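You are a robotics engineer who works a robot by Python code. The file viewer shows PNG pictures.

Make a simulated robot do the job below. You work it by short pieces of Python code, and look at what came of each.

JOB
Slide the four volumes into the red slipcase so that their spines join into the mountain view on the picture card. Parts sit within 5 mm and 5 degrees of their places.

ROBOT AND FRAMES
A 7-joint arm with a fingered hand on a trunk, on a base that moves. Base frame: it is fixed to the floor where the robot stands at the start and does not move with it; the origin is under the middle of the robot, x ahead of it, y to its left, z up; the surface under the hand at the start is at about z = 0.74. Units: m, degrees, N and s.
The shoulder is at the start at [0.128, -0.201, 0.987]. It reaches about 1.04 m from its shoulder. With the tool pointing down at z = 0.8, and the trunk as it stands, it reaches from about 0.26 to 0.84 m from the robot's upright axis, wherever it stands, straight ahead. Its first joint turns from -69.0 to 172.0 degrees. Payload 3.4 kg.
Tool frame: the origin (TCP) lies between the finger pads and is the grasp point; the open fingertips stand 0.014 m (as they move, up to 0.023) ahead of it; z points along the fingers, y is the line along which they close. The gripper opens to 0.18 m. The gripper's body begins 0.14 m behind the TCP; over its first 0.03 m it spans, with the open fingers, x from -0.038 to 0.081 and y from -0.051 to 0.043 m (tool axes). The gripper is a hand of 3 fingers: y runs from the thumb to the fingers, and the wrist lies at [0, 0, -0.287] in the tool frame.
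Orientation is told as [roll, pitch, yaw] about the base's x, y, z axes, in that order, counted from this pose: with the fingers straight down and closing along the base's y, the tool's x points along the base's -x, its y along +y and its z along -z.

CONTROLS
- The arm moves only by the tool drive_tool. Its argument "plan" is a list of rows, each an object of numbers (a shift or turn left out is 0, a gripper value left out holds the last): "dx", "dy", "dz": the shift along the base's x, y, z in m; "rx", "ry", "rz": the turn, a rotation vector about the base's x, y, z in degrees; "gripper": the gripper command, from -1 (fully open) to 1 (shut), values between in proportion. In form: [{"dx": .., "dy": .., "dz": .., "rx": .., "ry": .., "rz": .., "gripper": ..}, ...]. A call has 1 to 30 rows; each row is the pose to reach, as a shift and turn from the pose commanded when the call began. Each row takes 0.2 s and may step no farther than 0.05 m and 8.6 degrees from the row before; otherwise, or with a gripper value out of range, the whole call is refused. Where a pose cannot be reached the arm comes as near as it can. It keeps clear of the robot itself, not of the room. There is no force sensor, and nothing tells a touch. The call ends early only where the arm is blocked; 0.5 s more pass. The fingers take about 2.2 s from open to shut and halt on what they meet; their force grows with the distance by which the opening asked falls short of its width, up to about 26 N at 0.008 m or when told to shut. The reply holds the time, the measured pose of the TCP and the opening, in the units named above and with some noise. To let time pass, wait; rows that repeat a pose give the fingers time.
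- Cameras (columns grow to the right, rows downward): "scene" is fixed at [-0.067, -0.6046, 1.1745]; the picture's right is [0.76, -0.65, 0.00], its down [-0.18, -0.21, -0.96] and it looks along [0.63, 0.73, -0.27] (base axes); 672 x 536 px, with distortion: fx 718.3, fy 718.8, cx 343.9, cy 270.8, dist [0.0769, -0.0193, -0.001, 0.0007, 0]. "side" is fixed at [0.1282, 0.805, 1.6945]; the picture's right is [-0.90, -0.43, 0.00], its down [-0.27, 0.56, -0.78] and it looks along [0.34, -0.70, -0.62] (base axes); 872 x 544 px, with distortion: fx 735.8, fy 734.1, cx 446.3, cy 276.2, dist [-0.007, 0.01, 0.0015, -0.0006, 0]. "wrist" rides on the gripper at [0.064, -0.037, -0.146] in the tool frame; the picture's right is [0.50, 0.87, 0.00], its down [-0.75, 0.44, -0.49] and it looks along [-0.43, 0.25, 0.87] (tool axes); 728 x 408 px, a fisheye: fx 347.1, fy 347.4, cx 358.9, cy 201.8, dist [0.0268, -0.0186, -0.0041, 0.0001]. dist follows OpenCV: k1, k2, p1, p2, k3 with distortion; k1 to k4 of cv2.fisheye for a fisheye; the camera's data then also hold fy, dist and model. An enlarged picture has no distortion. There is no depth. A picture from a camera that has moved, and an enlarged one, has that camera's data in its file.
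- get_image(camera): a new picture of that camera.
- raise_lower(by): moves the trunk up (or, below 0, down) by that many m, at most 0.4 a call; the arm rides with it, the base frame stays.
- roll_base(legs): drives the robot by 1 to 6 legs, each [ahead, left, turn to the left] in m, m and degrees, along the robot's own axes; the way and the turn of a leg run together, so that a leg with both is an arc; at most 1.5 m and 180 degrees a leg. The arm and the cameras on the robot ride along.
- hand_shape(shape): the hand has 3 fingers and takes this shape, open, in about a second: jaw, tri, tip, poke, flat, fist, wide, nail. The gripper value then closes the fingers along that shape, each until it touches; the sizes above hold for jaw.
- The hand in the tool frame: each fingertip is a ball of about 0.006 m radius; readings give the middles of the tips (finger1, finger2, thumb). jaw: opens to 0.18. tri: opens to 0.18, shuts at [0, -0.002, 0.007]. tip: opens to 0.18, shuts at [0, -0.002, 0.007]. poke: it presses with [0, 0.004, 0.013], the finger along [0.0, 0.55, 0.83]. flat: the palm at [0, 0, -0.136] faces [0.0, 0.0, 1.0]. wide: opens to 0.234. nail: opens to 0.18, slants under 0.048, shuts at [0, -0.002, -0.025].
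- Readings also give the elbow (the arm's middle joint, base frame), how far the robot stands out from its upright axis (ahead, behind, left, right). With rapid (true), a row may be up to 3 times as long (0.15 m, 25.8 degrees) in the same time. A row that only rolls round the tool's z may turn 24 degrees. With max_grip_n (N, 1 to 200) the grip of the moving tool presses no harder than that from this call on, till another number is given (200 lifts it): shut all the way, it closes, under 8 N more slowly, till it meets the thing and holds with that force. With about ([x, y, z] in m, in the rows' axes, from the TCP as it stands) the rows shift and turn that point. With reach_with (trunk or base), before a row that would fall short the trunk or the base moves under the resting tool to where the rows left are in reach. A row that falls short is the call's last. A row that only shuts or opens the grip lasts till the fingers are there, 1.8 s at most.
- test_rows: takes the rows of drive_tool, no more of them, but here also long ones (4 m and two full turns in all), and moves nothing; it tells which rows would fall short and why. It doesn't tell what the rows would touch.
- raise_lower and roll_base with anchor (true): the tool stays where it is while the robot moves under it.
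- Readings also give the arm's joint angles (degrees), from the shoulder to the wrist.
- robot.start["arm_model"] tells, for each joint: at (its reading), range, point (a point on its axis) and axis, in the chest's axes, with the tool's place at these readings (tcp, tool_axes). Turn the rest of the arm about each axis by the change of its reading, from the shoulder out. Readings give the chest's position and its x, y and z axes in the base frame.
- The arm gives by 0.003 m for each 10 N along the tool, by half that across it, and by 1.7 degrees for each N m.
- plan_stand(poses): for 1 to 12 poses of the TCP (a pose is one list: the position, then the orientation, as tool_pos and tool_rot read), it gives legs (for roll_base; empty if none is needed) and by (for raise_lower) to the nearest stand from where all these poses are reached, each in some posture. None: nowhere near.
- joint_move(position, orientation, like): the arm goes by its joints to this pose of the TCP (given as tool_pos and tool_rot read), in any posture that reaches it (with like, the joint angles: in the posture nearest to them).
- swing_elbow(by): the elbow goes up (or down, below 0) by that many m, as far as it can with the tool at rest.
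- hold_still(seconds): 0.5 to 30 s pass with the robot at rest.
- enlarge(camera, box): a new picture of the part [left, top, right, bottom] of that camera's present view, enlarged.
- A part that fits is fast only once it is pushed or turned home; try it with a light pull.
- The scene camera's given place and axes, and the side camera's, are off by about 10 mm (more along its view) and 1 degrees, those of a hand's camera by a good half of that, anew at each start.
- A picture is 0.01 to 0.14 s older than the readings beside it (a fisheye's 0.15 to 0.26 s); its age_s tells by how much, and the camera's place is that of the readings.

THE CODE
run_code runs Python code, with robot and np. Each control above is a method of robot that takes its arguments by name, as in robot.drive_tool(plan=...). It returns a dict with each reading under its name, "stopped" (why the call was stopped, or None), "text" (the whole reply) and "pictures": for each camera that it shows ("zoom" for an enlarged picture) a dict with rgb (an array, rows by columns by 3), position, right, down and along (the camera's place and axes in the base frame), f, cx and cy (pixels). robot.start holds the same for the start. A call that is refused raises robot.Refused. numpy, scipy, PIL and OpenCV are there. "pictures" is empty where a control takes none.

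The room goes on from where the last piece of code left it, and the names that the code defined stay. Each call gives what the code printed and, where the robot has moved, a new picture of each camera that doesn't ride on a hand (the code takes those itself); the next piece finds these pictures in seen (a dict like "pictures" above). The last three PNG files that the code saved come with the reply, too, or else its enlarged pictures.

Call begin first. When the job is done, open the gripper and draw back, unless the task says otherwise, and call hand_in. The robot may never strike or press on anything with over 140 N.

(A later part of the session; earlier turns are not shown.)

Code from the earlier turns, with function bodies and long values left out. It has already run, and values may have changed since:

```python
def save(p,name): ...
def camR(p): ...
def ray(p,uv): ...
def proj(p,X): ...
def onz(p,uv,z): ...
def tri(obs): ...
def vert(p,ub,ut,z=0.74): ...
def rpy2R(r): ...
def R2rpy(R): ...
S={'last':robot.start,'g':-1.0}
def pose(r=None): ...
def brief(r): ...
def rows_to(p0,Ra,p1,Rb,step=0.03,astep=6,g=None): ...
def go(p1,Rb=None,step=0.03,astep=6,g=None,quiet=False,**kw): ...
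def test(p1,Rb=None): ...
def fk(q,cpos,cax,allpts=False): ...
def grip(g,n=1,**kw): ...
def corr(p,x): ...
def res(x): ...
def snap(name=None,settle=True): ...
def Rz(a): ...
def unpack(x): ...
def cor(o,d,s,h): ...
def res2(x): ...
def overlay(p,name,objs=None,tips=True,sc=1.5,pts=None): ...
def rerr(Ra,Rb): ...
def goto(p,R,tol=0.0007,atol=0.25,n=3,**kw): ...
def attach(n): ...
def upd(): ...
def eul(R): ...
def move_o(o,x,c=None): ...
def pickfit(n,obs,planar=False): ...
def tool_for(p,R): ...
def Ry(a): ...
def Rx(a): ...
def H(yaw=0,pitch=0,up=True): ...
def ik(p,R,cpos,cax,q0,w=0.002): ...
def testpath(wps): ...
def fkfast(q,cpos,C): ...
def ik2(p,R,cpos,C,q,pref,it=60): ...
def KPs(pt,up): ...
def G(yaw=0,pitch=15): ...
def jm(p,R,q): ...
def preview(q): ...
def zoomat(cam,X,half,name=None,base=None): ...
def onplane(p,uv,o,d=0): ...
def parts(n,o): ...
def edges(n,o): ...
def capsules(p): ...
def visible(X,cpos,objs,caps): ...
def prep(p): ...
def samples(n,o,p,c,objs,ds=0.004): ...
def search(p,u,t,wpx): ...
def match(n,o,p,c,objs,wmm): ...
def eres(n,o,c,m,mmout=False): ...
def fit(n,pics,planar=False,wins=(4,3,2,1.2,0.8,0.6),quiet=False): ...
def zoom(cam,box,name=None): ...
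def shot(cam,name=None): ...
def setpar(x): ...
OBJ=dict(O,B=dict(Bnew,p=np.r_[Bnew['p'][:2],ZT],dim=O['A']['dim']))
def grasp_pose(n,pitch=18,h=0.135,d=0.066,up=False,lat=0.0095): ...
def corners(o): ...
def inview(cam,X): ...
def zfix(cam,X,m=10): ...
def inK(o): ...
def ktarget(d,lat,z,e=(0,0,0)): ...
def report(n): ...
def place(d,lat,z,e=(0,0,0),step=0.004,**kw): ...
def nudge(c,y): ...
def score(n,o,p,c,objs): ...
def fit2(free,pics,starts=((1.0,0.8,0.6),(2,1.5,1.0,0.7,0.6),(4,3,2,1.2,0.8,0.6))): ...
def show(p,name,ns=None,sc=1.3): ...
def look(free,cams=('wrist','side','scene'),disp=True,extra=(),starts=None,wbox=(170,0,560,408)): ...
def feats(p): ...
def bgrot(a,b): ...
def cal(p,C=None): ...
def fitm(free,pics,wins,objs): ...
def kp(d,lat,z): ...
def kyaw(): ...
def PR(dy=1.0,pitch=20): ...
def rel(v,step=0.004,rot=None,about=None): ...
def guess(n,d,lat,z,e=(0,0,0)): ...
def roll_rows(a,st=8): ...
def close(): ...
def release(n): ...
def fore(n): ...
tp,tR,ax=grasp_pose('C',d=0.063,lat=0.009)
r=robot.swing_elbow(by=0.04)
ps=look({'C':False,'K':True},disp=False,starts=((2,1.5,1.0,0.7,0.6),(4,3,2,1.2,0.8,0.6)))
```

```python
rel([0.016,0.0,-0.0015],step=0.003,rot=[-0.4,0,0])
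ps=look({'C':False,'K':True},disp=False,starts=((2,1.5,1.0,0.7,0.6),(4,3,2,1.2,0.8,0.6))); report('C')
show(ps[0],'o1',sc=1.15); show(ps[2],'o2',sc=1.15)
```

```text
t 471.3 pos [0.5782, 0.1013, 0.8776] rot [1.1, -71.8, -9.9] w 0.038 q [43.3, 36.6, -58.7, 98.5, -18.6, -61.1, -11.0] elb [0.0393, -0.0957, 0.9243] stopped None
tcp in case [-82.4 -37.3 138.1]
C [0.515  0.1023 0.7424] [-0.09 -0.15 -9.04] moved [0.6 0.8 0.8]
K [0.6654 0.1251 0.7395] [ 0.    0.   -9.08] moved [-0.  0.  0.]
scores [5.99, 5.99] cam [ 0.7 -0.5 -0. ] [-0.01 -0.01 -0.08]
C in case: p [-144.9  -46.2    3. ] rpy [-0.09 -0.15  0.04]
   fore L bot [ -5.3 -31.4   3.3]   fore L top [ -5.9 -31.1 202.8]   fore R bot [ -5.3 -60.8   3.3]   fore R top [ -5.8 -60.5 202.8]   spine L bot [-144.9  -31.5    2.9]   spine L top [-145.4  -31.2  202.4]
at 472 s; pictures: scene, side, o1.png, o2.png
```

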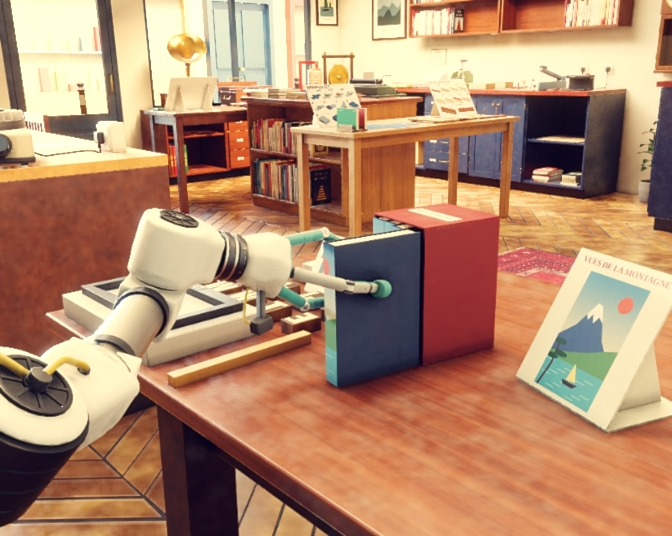

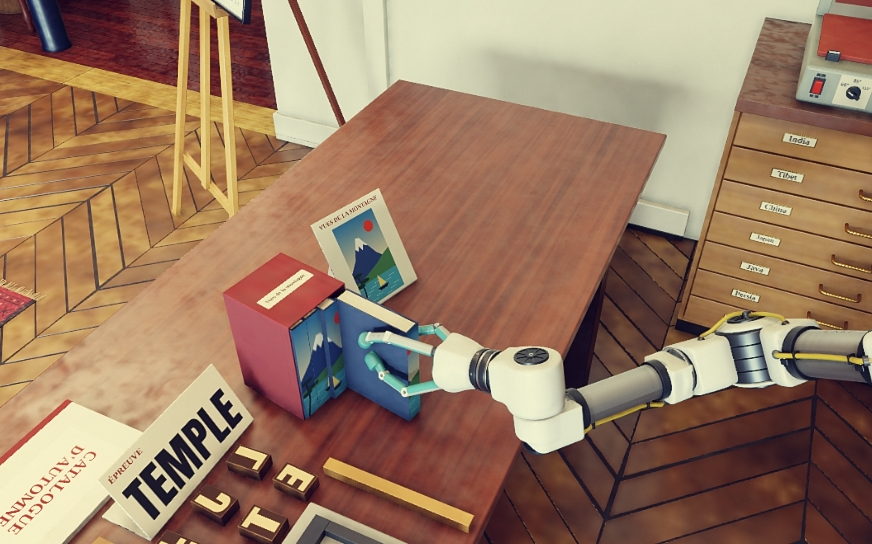

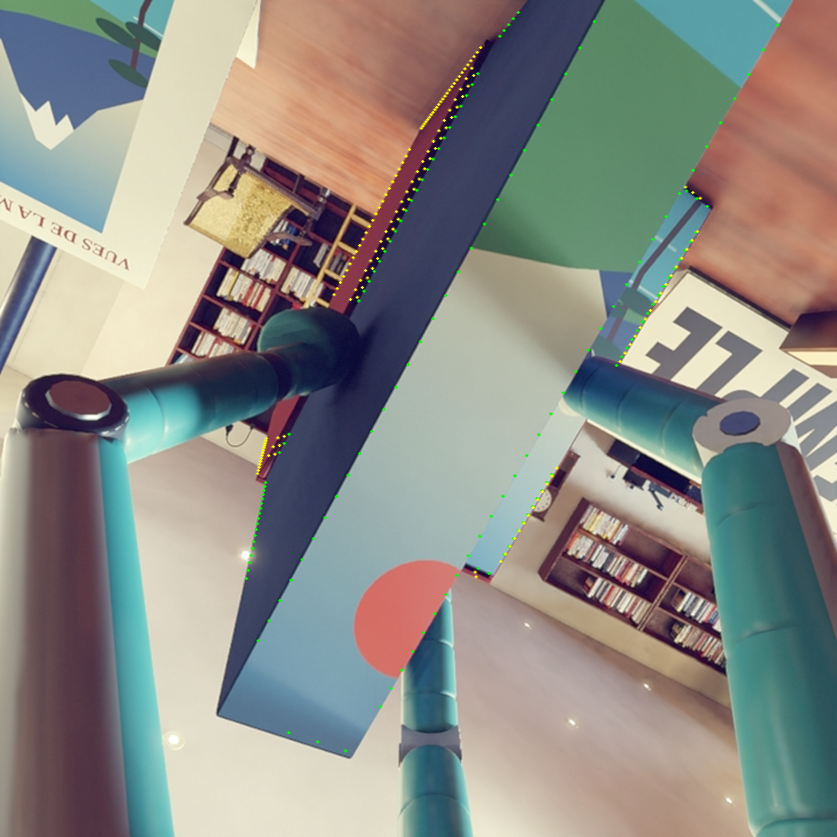

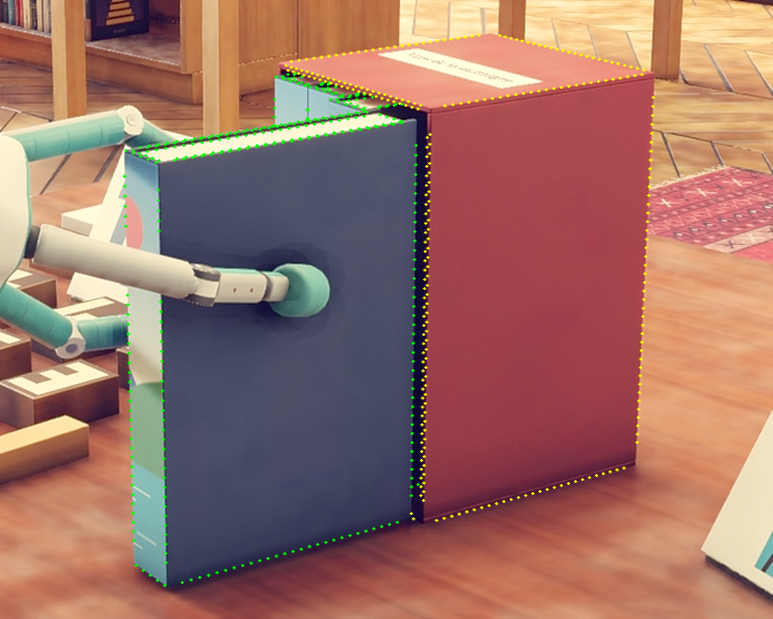

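```python
rel([0.002,0.0021,0.0013],step=0.0007)
ps=look({'C':False,'K':True},disp=False,starts=((2,1.5,1.0,0.7,0.6),(4,3,2,1.2,0.8,0.6))); report('C')
p=zfix('scene',[kp(-0.02,-0.06,0.21),kp(0.02,-0.06,0.17)],6); save(p,'o1.png')
p=zfix('scene',[kp(-0.02,-0.06,0.0),kp(0.02,-0.06,0.03)],6); save(p,'o2.png')
p=zfix('side',[kp(0,-0.01,0.21),kp(-0.02,-0.065,0.19)],6); save(p,'o3.png')
```

```text
t 473.1 pos [0.5807, 0.103, 0.879] rot [1.1, -71.8, -9.8] w 0.038 q [43.5, 36.3, -58.8, 98.4, -18.5, -61.4, -11.2] elb [0.0451, -0.096, 0.9242] stopped None
tcp in case [-80.1 -35.2 139.5]
C [0.5163 0.1046 0.7443] [-0.01 -0.08 -9.18] moved [-1.2  0.  -0. ]
K [0.6654 0.1253 0.7395] [ 0.    0.   -9.14] moved [0.  0.1 0. ]
scores [6.003, 6.002] cam [ 0.2  0.1 -0.2] [-0.05  0.02 -0.03]
C in case: p [-143.9  -44.1    4.8] rpy [-0.01 -0.08 -0.04]
   fore L bot [ -4.4 -29.5   5. ]   fore L top [ -4.7 -29.5 204.5]   fore R bot [ -4.4 -58.9   5. ]   fore R top [ -4.7 -58.9 204.5]   spine L bot [-143.9  -29.4    4.8]   spine L top [-144.2  -29.4  204.3]
at 474 s; pictures: scene, side, o1.png, o2.png, o3.png
```

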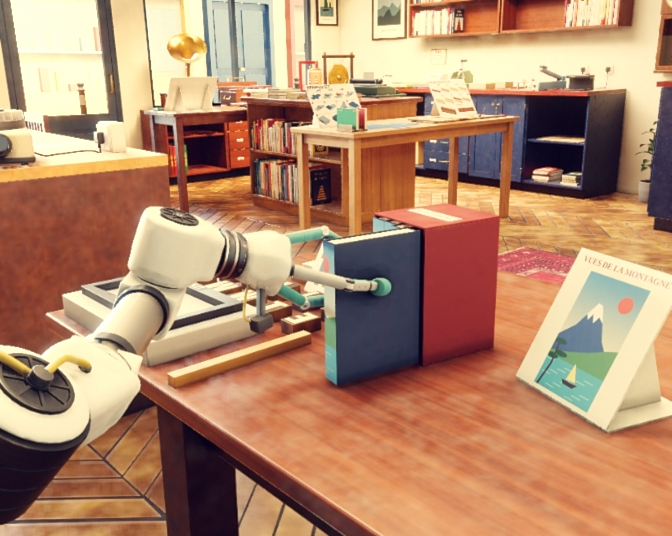

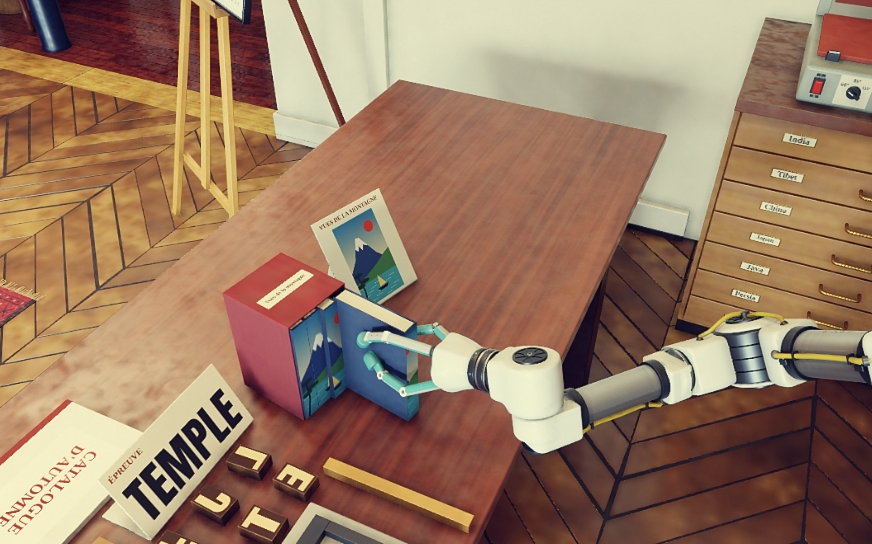

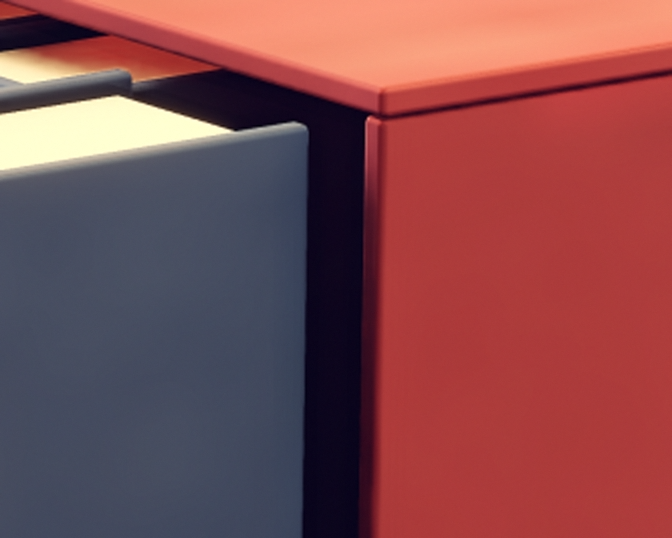

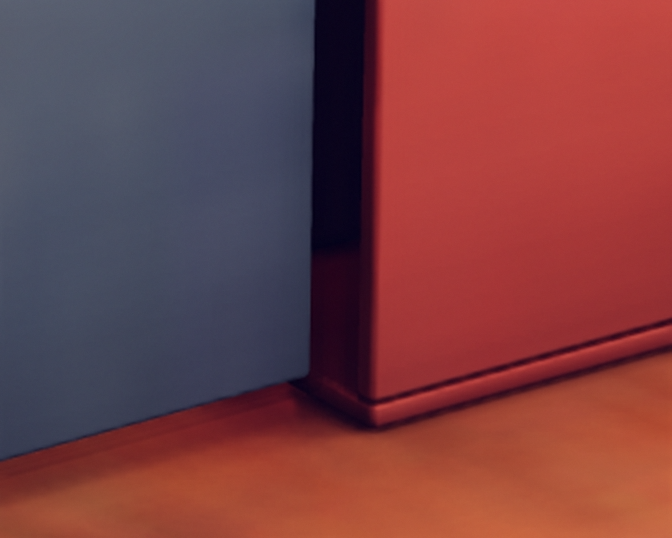

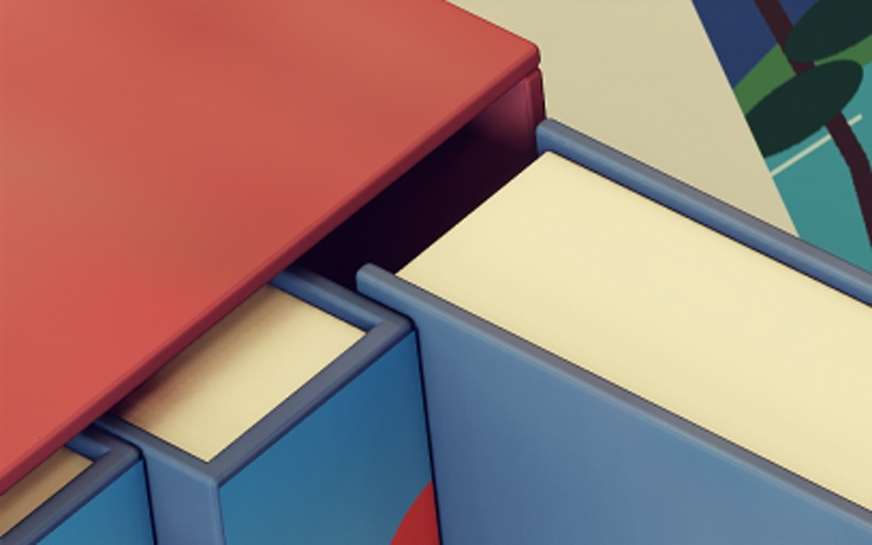

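```python
rel([0.012,0.0,-0.0003],step=0.0015)
S['Kwide']=True
ps=look({'C':False,'K':True},disp=False,starts=((1.0,0.8,0.6),(2,1.5,1.0,0.7,0.6),(4,3,2,1.2,0.8,0.6))); report('C')
show(ps[1],'o1',sc=1.15); show(ps[2],'o2',sc=1.15)
```

```text
t 475.8 pos [0.5925, 0.1025, 0.8787] rot [1.1, -71.8, -9.9] w 0.038 q [44.5, 35.5, -58.6, 96.1, -18.0, -60.0, -11.5] elb [0.0504, -0.0896, 0.9263] stopped None
tcp in case [-68.4 -34.  139.2]
C [0.529  0.1025 0.744 ] [-0.04 -0.15 -8.9 ] moved [ 0.4 -0.7  0.3]
K [0.6655 0.1261 0.7395] [ 0.    0.   -9.37] moved [0.1 0.5 0. ]
scores [5.869, 5.871, 5.871] cam [ 0.5 -0.4 -0.3] [-0.07  0.02 -0.11]
C in case: p [-130.9  -45.5    4.5] rpy [-0.04 -0.15  0.48]
   fore L bot [  8.5 -29.7   4.9]   fore L top [  8.  -29.5 204.4]   fore R bot [  8.8 -59.    4.9]   fore R top [  8.3 -58.9 204.4]   spine L bot [-131.   -30.8    4.5]   spine L top [-131.5  -30.7  204. ]
at 476 s; pictures: scene, side, o1.png, o2.png
```

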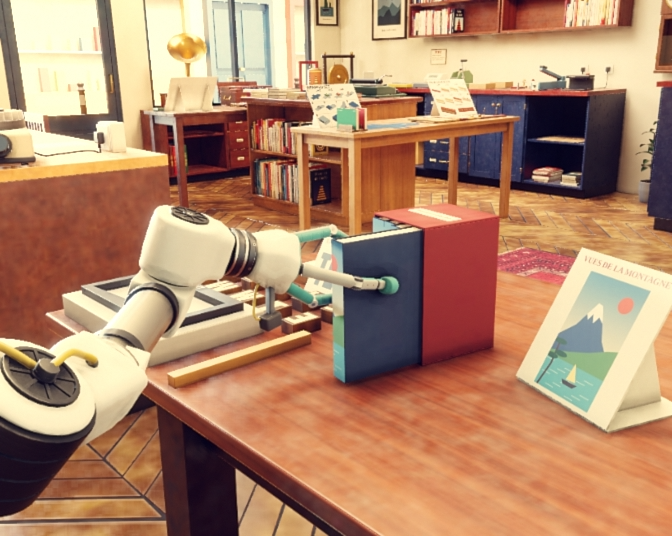

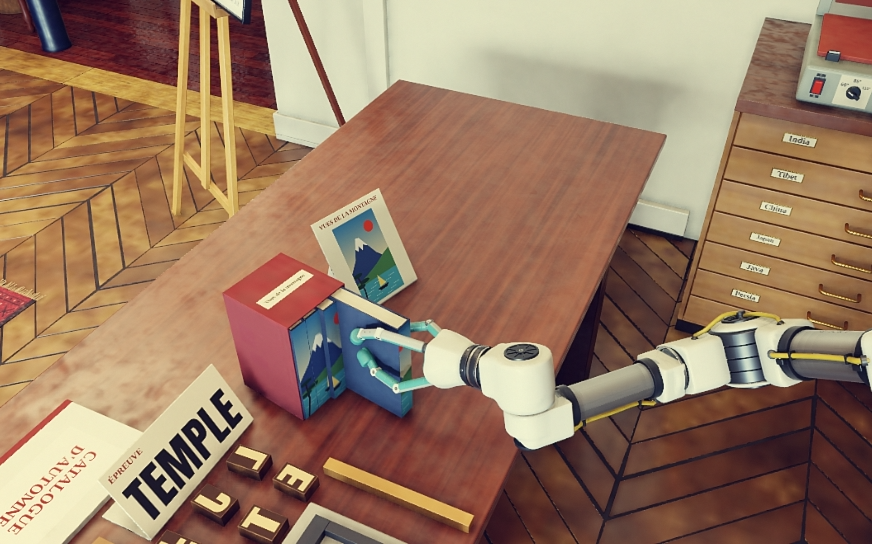

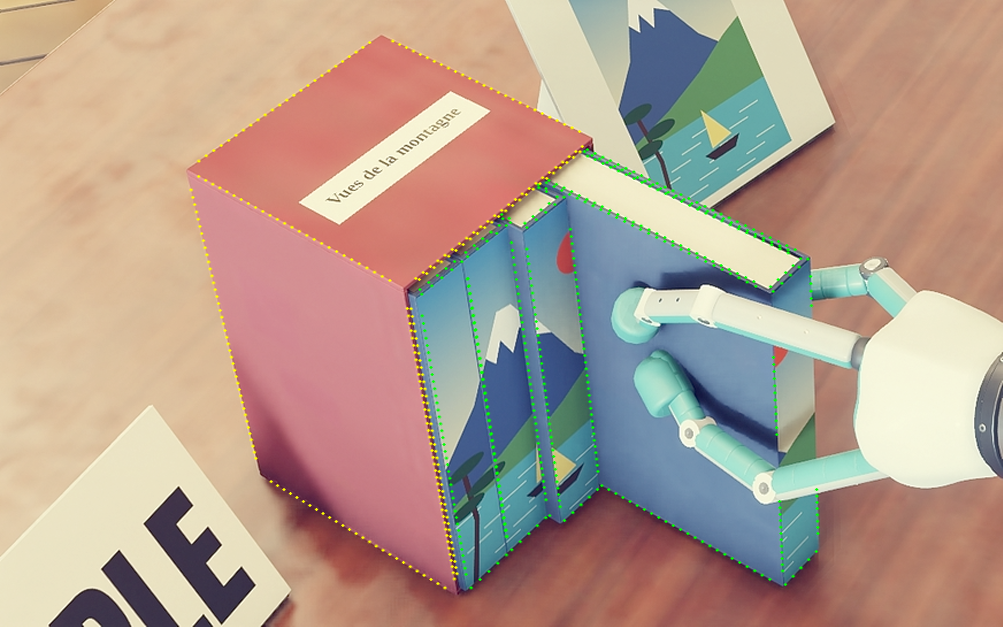

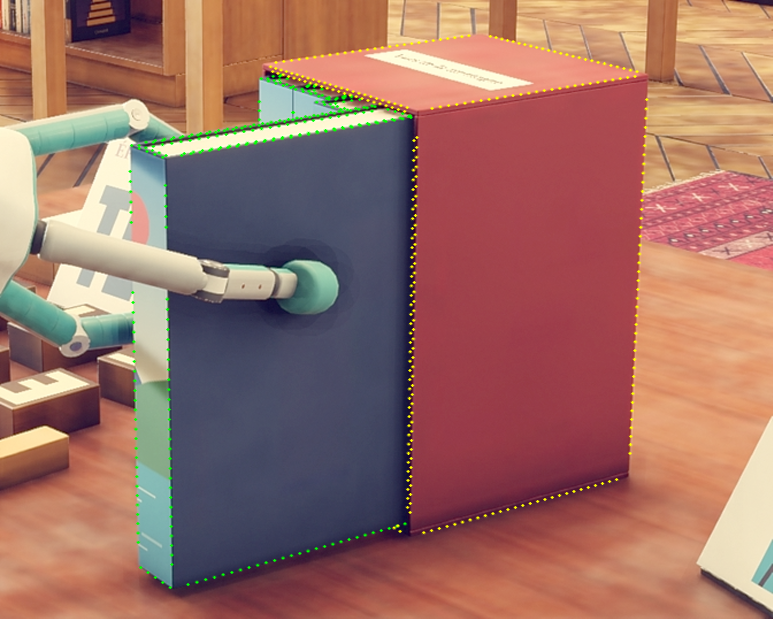

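```python
def follow():
    for n,(d,l) in {'A':(-0.0041,0.0458),'D':(-0.004,0.016),'B':(S.get('Bd',-0.013),-0.0139)}.items(): guess(n,d,l,0.0031)
follow()
rel([0.021,-0.0001,-0.0012],step=0.002,rot=[0,0,-0.3])
ps=look({'C':False,'K':True},disp=False,starts=((1.0,0.8,0.6),(2,1.5,1.0,0.7,0.6),(4,3,2,1.2,0.8,0.6))); report('C'); follow()
show(ps[1],'o1',sc=1.15); show(ps[2],'o2',sc=1.15)
```

```text
t 478.9 pos [0.6137, 0.0989, 0.8777] rot [1.1, -71.7, -9.9] w 0.038 q [46.1, 34.1, -58.5, 91.9, -17.3, -57.5, -11.8] elb [0.0592, -0.0805, 0.9263] stopped None
tcp in case [-46.7 -35.3 138.2]
C [0.5489 0.0992 0.7424] [-0.03 -0.15 -8.87] moved [-1.  -0.2 -0.6]
K [0.6656 0.1261 0.7395] [ 0.    0.   -9.42] moved [ 0.1 -0.   0. ]
scores [5.908, 5.908, 5.908] cam [-0.1  0.1 -0.2] [-0.02  0.02  0.01]
C in case: p [-110.8  -45.7    3. ] rpy [-0.03 -0.15  0.55]
   fore L bot [ 28.6 -29.7   3.3]   fore L top [ 28.1 -29.6 202.8]   fore R bot [ 28.9 -59.    3.3]   fore R top [ 28.4 -58.9 202.9]   spine L bot [-110.9  -31.     3. ]   spine L top [-111.4  -30.9  202.5]
at 479 s; pictures: scene, side, o1.png, o2.png
```

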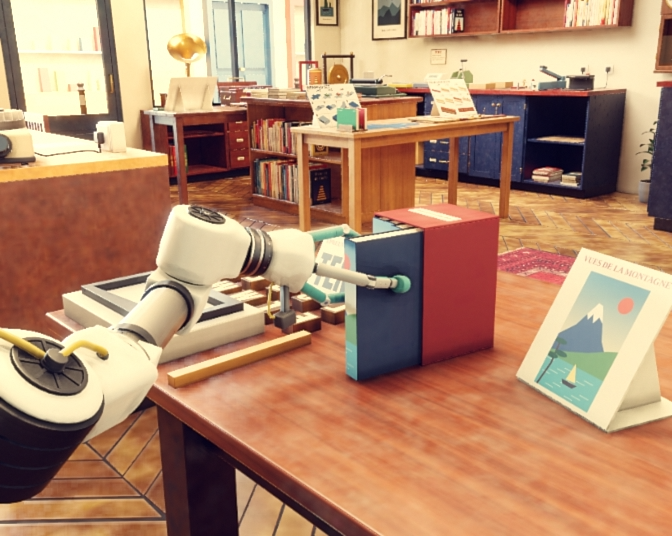

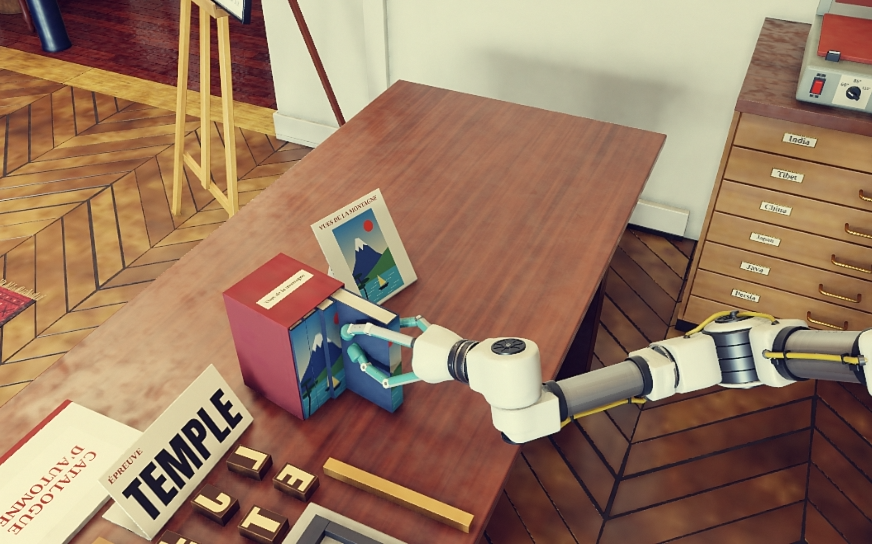

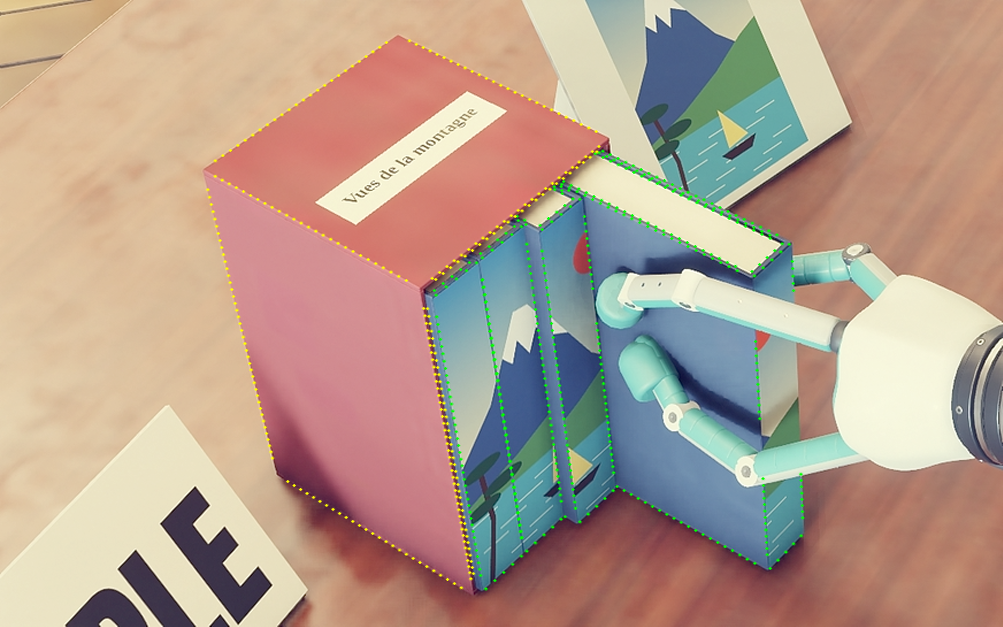

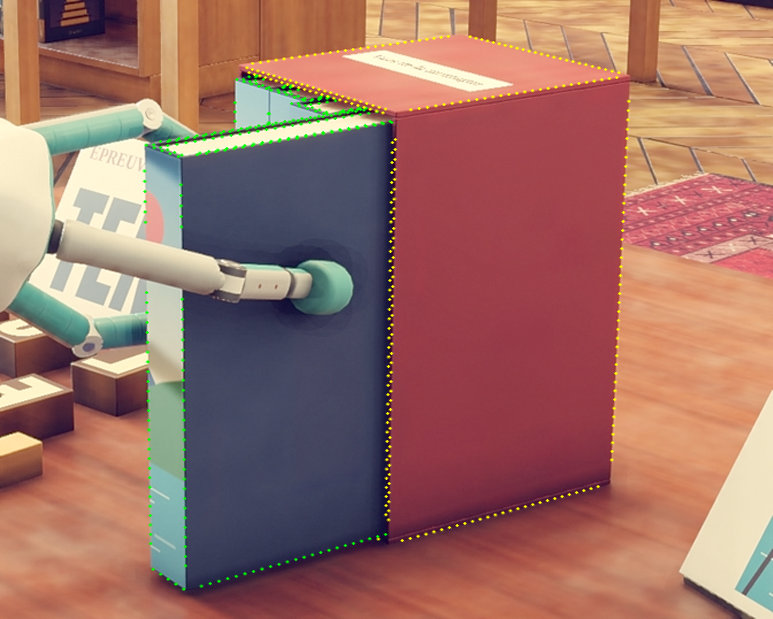

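```python
release('C'); follow()
d,lat=inK(OBJ['C'])[0][:2]
grip(0.95,n=2)
go(kp(d-0.034,lat,0.07),PR(0),step=0.012,astep=5)
goto(kp(d-0.025,lat,0.07),PR(0),tol=0.0012,atol=0.6)
w=shot('wrist'); overlay(w,'o3')
```

```text
g 0.56 w 0.0398 tips [[0.0111, 0.01, 0.0046], [-0.0137, 0.0097, 0.0052], [0.0006, -0.0296, 0.0056]] pos [0.6136, 0.0984, 0.8779] rot [0.7, -71.9, -9.5] None
g 0.5 w 0.0454 tips [[0.0146, 0.0102, 0.0038], [-0.0141, 0.0096, 0.0034], [0.0006, -0.0324, 0.0059]] pos [0.6139, 0.0984, 0.8782] rot [0.8, -71.9, -9.7] None
g 0.44 w 0.0514 tips [[0.0275, 0.0158, 0.0067], [-0.027, 0.0155, 0.0078], [-0.0002, -0.0315, 0.0063]] pos [0.6124, 0.0977, 0.8786] rot [0.8, -71.9, -9.5] None
g 0.38 w 0.0562 tips [[0.0293, 0.0172, 0.0069], [-0.0289, 0.017, 0.0064], [0.0001, -0.034, 0.0072]] pos [0.6124, 0.0979, 0.8786] rot [0.8, -71.9, -9.5] None
t 486.1 pos [0.5983, 0.0995, 0.8792] rot [0.8, -71.9, -9.6] w 0.0562 q [44.8, 34.9, -58.3, 94.5, -18.1, -58.9, -11.7] elb [0.0503, -0.0847, 0.927] stopped None
tcp in case [-62.1 -37.3 139.7]
g 0.2 w 0.0716 tips [[0.0362, 0.0209, 0.007], [-0.0358, 0.0207, 0.0073], [0.0, -0.0418, 0.0075]] pos [0.5983, 0.0995, 0.8789] rot [0.8, -71.9, -9.5] None
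t 488.6 pos [0.5085, 0.1155, 0.8777] rot [0.8, -71.9, -9.6] w 0.0717 q [37.2, 39.8, -59.1, 110.4, -22.4, -68.6, -10.2] elb [0.0095, -0.1124, 0.9143] stopped None
tcp in case [-153.3  -36.2  138.2]
C [0.5497 0.0987 0.7394] [-0.01 -1.5  -8.68] moved [ 0.9 -0.2 -0.1]
K [0.6656 0.1261 0.7395] [ 0.    0.   -9.42] moved [-0.  0.  0.]
scores [5.815, 5.814, 5.814] cam [ 0.  -0.7 -0.3] [-0.07  0.04 -0.04]
C in case: p [-109.9  -46.    -0.1] rpy [-0.01 -1.5   0.74]
   fore L bot [ 29.4 -29.6   3.6]   fore L top [ 24.2 -29.6 203. ]   fore R bot [ 29.8 -58.9   3.6]   fore R top [ 24.5 -58.9 203. ]   spine L bot [-110.1  -31.4   -0.1]   spine L top [-115.3  -31.4  199.4]
g 0.95 w 0.0051 tips [[0.0043, 0.0019, 0.0055], [-0.0067, 0.0029, 0.0062], [0.0, -0.0074, 0.0058]] pos [0.5086, 0.1157, 0.878] rot [0.8, -71.9, -9.6] None
t 492.7 pos [0.5164, 0.102, 0.8093] rot [-53.8, -54.5, 49.8] w 0.005 q [41.4, 42.3, -70.1, 102.5, -24.1, -64.8, -28.1] elb [0.0185, -0.1252, 0.9314] stopped None
t 494.1 pos [0.5255, 0.1021, 0.8101] rot [-54.5, -54.5, 50.3] w 0.005 q [41.9, 41.8, -69.9, 100.9, -24.1, -63.8, -28.1] elb [0.0202, -0.1216, 0.9325] stopped None
at 494 s; pictures: scene, side, o3.png
```

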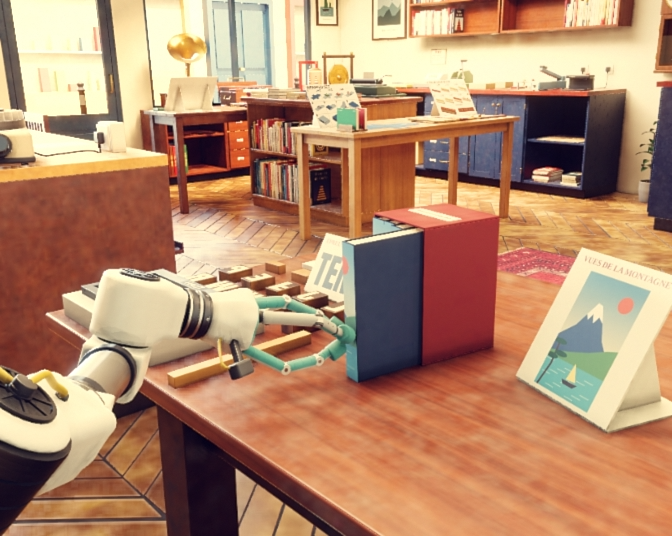

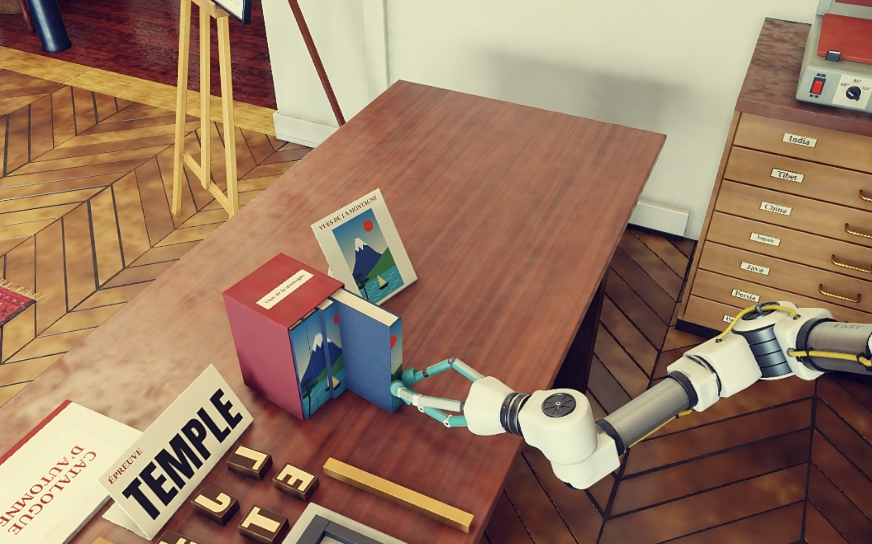

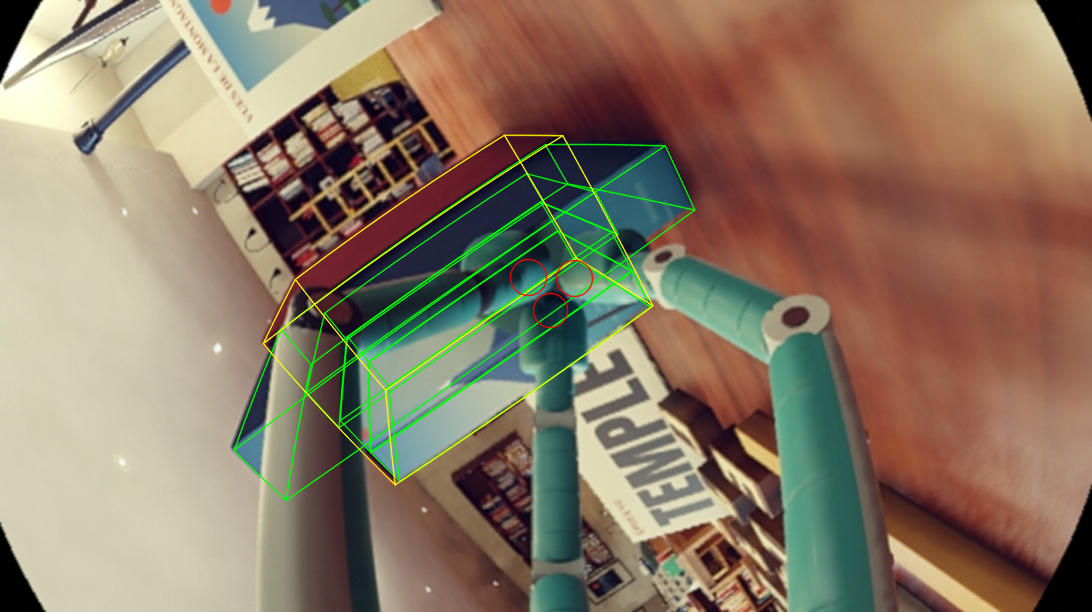

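```python
rel([0.04,0.0008,0.0],step=0.003)
guess('C',-0.0785,-0.045,0.0,(0,-2.1,0.3))
ps=look({'C':False,'K':True},disp=False); report('C'); follow()
K1=OBJ['K']['p'].copy()
rel([0.03,0.0002,0.001],step=0.003)
guess('C',-0.048,-0.0447,0.003,(0,0,0.2))
ps=look({'C':False,'K':True},disp=False); report('C'); follow()
show(ps[1],'o1',sc=1.15); show(ps[2],'o2',sc=1.15)
```

```text
t 497.3 pos [0.5639, 0.096, 0.8085] rot [-54.5, -54.5, 50.3] w 0.0042 q [44.7, 39.3, -69.1, 94.0, -22.3, -59.4, -28.9] elb [0.0385, -0.1102, 0.9314] stopped None
tcp in case [-95.4 -46.3  69. ]
C [0.581  0.0935 0.7422] [ 0.03 -0.02 -8.55] moved [ 3.9 -1.   0.3]
K [0.6657 0.126  0.7395] [ 0.    0.   -9.36] moved [ 0.1 -0.   0. ]
scores [4.896, 5.23, 5.792] cam [ 0.2 -0.4 -0.1] [-0.01  0.   -0.05]
C in case: p [-78.3 -45.9   2.8] rpy [ 0.03 -0.02  0.81]
   fore L bot [ 61.  -29.3   2.8]   fore L top [ 61.  -29.4 202.3]   fore R bot [ 61.4 -58.6   2.8]   fore R top [ 61.4 -58.7 202.3]   spine L bot [-78.5 -31.3   2.8]   spine L top [-78.6 -31.4 202.3]
t 500.6 pos [0.5933, 0.0912, 0.81] rot [-54.6, -54.5, 50.3] w 0.0056 q [46.9, 37.3, -68.7, 88.5, -21.1, -56.0, -29.6] elb [0.0519, -0.0981, 0.9379] stopped None
tcp in case [-65.8 -46.1  70.5]
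C [0.6101 0.0891 0.7423] [ 0.07  0.07 -8.74] moved [-0.8 -0.2 -0.2]
K [0.6658 0.126  0.7395] [ 0.    0.   -9.34] moved [ 0.1 -0.   0. ]
scores [5.729, 5.727, 5.727] cam [ 0.3  0.1 -0.1] [-0.03  0.01  0.01]
C in case: p [-48.9 -45.4   2.8] rpy [0.07 0.07 0.61]
   fore L bot [ 90.4 -29.3   2.7]   fore L top [ 90.7 -29.5 202.2]   fore R bot [ 90.8 -58.6   2.7]   fore R top [ 91.  -58.8 202.2]   spine L bot [-49.1 -30.8   2.9]   spine L top [-48.8 -31.  202.4]
at 501 s; pictures: scene, side, o1.png, o2.png
```

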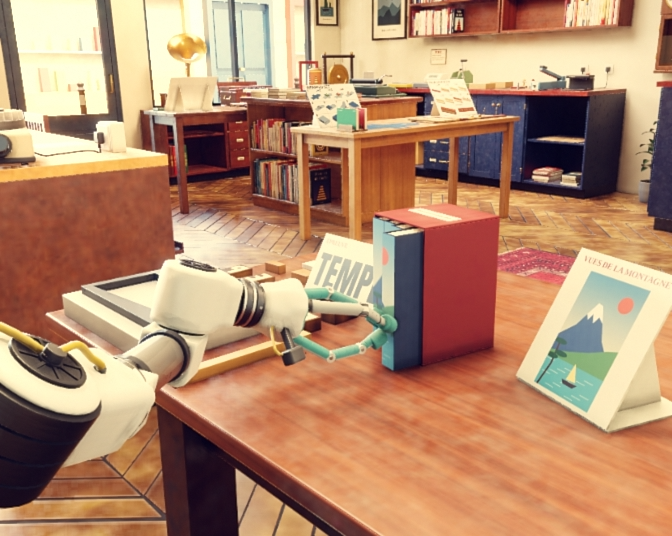

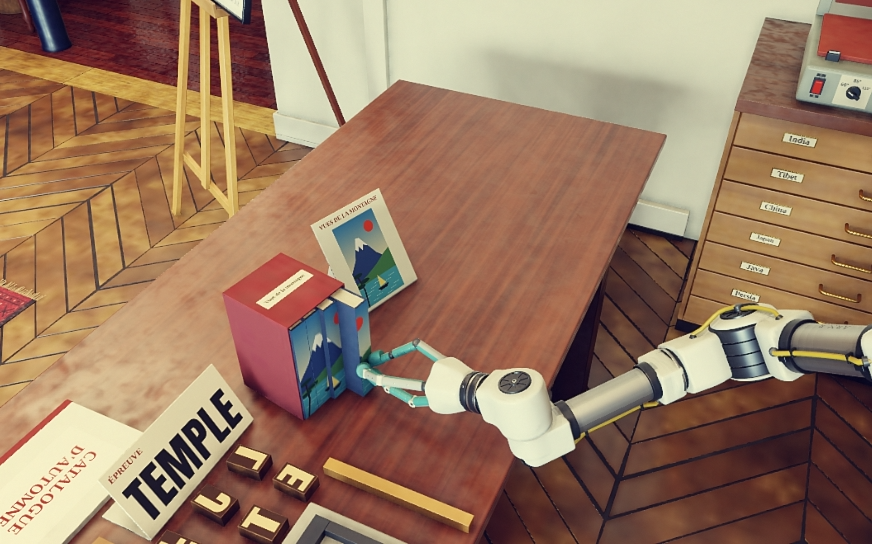

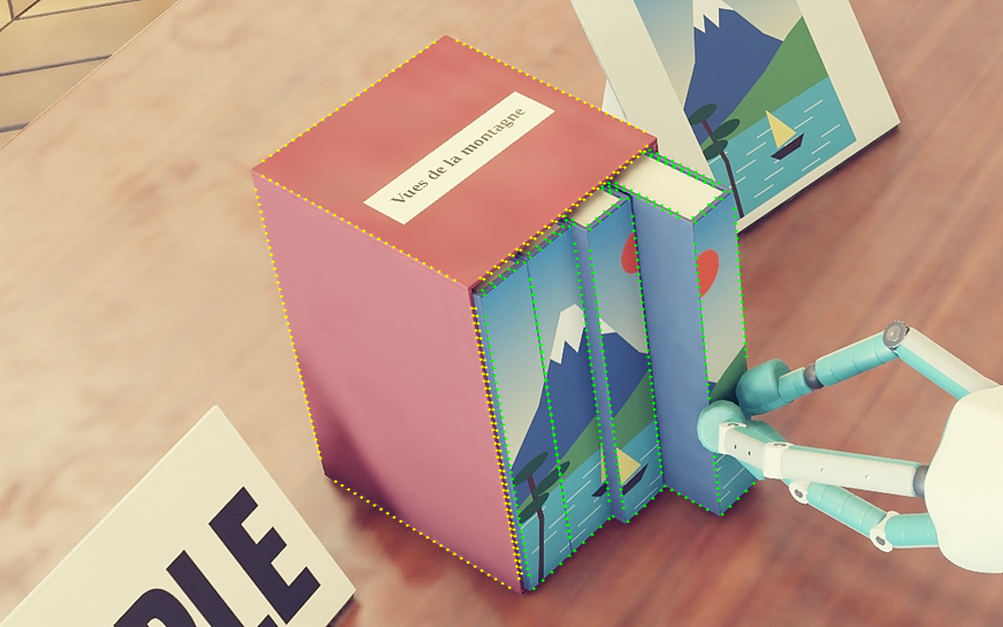

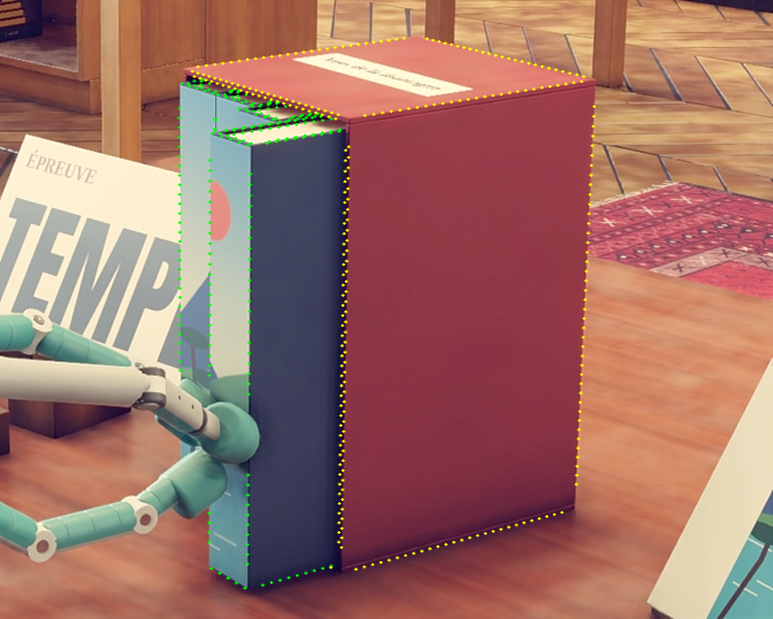

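```python
print(pose())
rel([0.028,0,0.0005],step=0.003)
p=shot('wrist'); save(p,'w.png')
```

```text
(array([0.5933, 0.0912, 0.8101]), array([[-0.3683, -0.0255,  0.9293],
       [-0.4452,  0.8824, -0.1522],
       [-0.8161, -0.4699, -0.3364]]))
t 503.7 pos [0.6198, 0.0871, 0.8109] rot [-54.4, -54.7, 50.4] w 0.0046 q [49.0, 35.2, -68.4, 82.9, -20.1, -52.6, -30.1] elb [0.0657, -0.0859, 0.9387] stopped None
tcp in case [-39.1 -45.8  71.4]
at 504 s; pictures: scene, side, w.png
```

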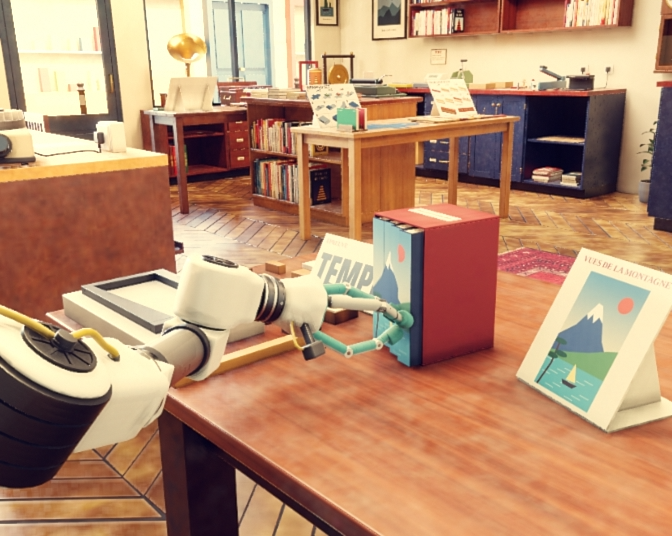

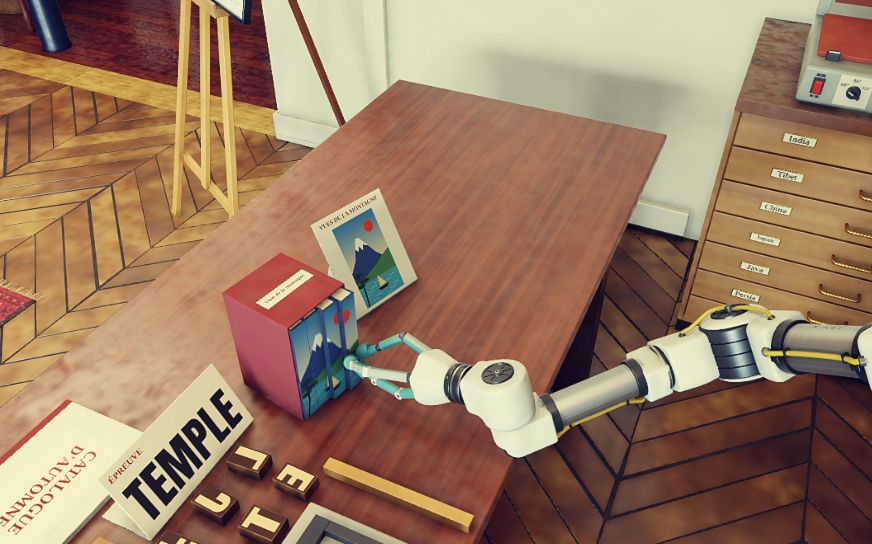

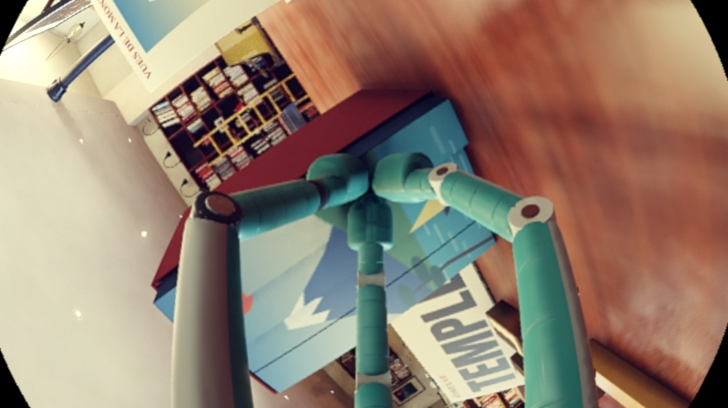

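```python
rel([0.009,0,0.0],step=0.002)
guess('C',-0.0135,-0.0454,0.003,0) if False else None
import inspect
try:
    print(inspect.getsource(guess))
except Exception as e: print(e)
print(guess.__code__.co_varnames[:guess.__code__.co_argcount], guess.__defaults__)
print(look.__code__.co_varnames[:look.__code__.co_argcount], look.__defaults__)
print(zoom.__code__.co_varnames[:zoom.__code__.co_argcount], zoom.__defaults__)
for n in 'ADBC': report(n)
z=zoom('side',[210,230,400,430],'z1.png')
z=zoom('scene',[350,190,520,380],'z2.png')
```

```text
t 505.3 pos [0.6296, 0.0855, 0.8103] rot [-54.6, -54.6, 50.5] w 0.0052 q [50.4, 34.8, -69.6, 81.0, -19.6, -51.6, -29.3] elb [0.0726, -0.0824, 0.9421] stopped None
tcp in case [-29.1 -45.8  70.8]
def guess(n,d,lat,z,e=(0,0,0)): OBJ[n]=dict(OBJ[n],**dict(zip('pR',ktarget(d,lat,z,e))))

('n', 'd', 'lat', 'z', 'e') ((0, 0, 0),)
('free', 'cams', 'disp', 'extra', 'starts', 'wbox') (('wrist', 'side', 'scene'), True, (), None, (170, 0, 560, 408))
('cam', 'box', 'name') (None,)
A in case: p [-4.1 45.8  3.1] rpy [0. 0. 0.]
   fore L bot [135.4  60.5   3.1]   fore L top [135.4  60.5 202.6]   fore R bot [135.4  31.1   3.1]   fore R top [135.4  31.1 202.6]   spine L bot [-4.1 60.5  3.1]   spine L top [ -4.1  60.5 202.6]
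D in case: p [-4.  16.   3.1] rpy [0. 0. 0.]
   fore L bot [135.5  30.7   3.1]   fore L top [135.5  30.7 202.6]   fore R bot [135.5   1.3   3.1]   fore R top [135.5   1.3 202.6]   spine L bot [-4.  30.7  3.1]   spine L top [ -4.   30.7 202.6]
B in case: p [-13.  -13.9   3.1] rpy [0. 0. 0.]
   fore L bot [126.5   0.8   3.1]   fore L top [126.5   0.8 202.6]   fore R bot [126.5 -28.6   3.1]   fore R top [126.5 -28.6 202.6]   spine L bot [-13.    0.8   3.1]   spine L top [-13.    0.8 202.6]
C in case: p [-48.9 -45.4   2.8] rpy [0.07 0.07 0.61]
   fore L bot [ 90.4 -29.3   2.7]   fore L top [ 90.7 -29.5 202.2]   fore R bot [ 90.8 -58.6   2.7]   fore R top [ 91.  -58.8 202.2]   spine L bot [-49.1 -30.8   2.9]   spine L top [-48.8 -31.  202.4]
at 505 s; pictures: scene, side, z1.png.png, z2.png.png
```

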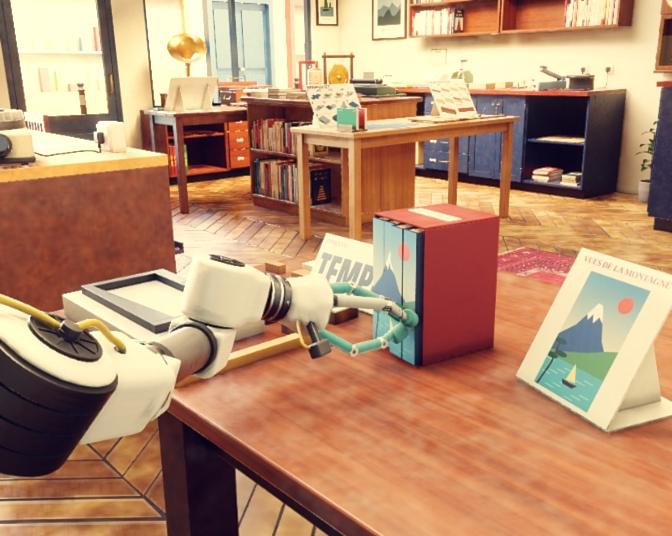

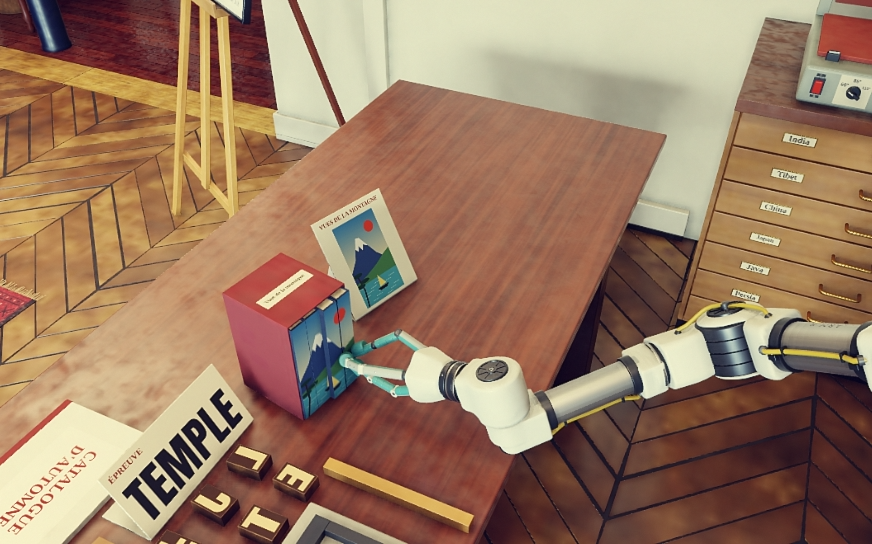

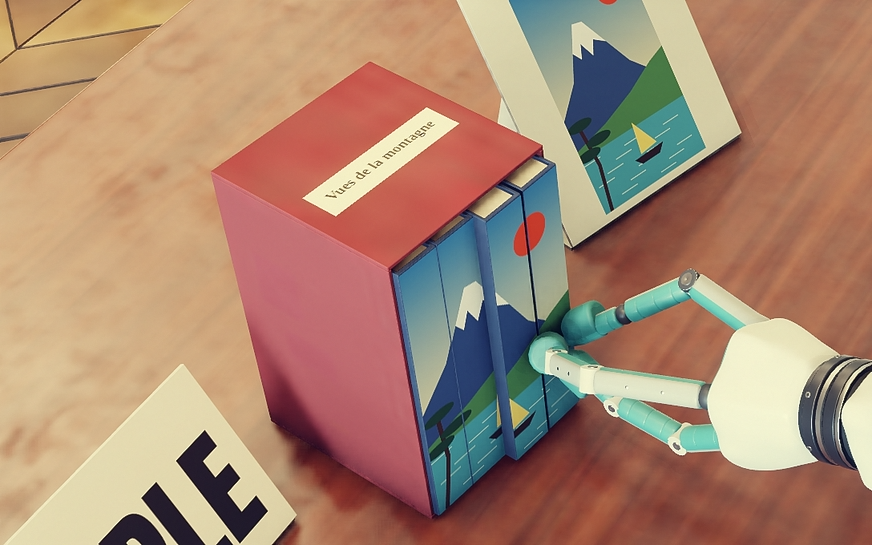

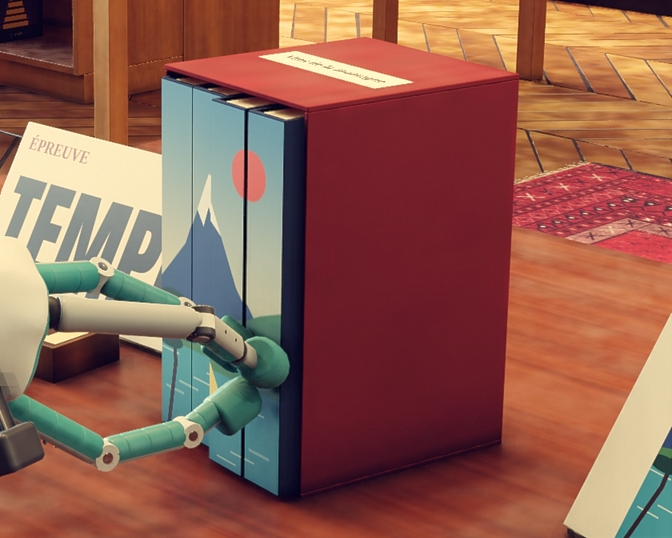

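```python
rel([0.0085,0,0.0003],step=0.001)
z=zoom('side',[210,230,400,430],'z1')
z=zoom('scene',[350,190,520,380],'z2')
```

```text
t 507.7 pos [0.6381, 0.0836, 0.8109] rot [-54.6, -54.4, 50.4] w 0.0045 q [51.1, 34.0, -69.6, 79.1, -19.3, -50.4, -29.5] elb [0.0755, -0.0769, 0.9467] stopped None
tcp in case [-20.4 -46.3  71.4]
at 508 s; pictures: scene, side, z1.png, z2.png
```

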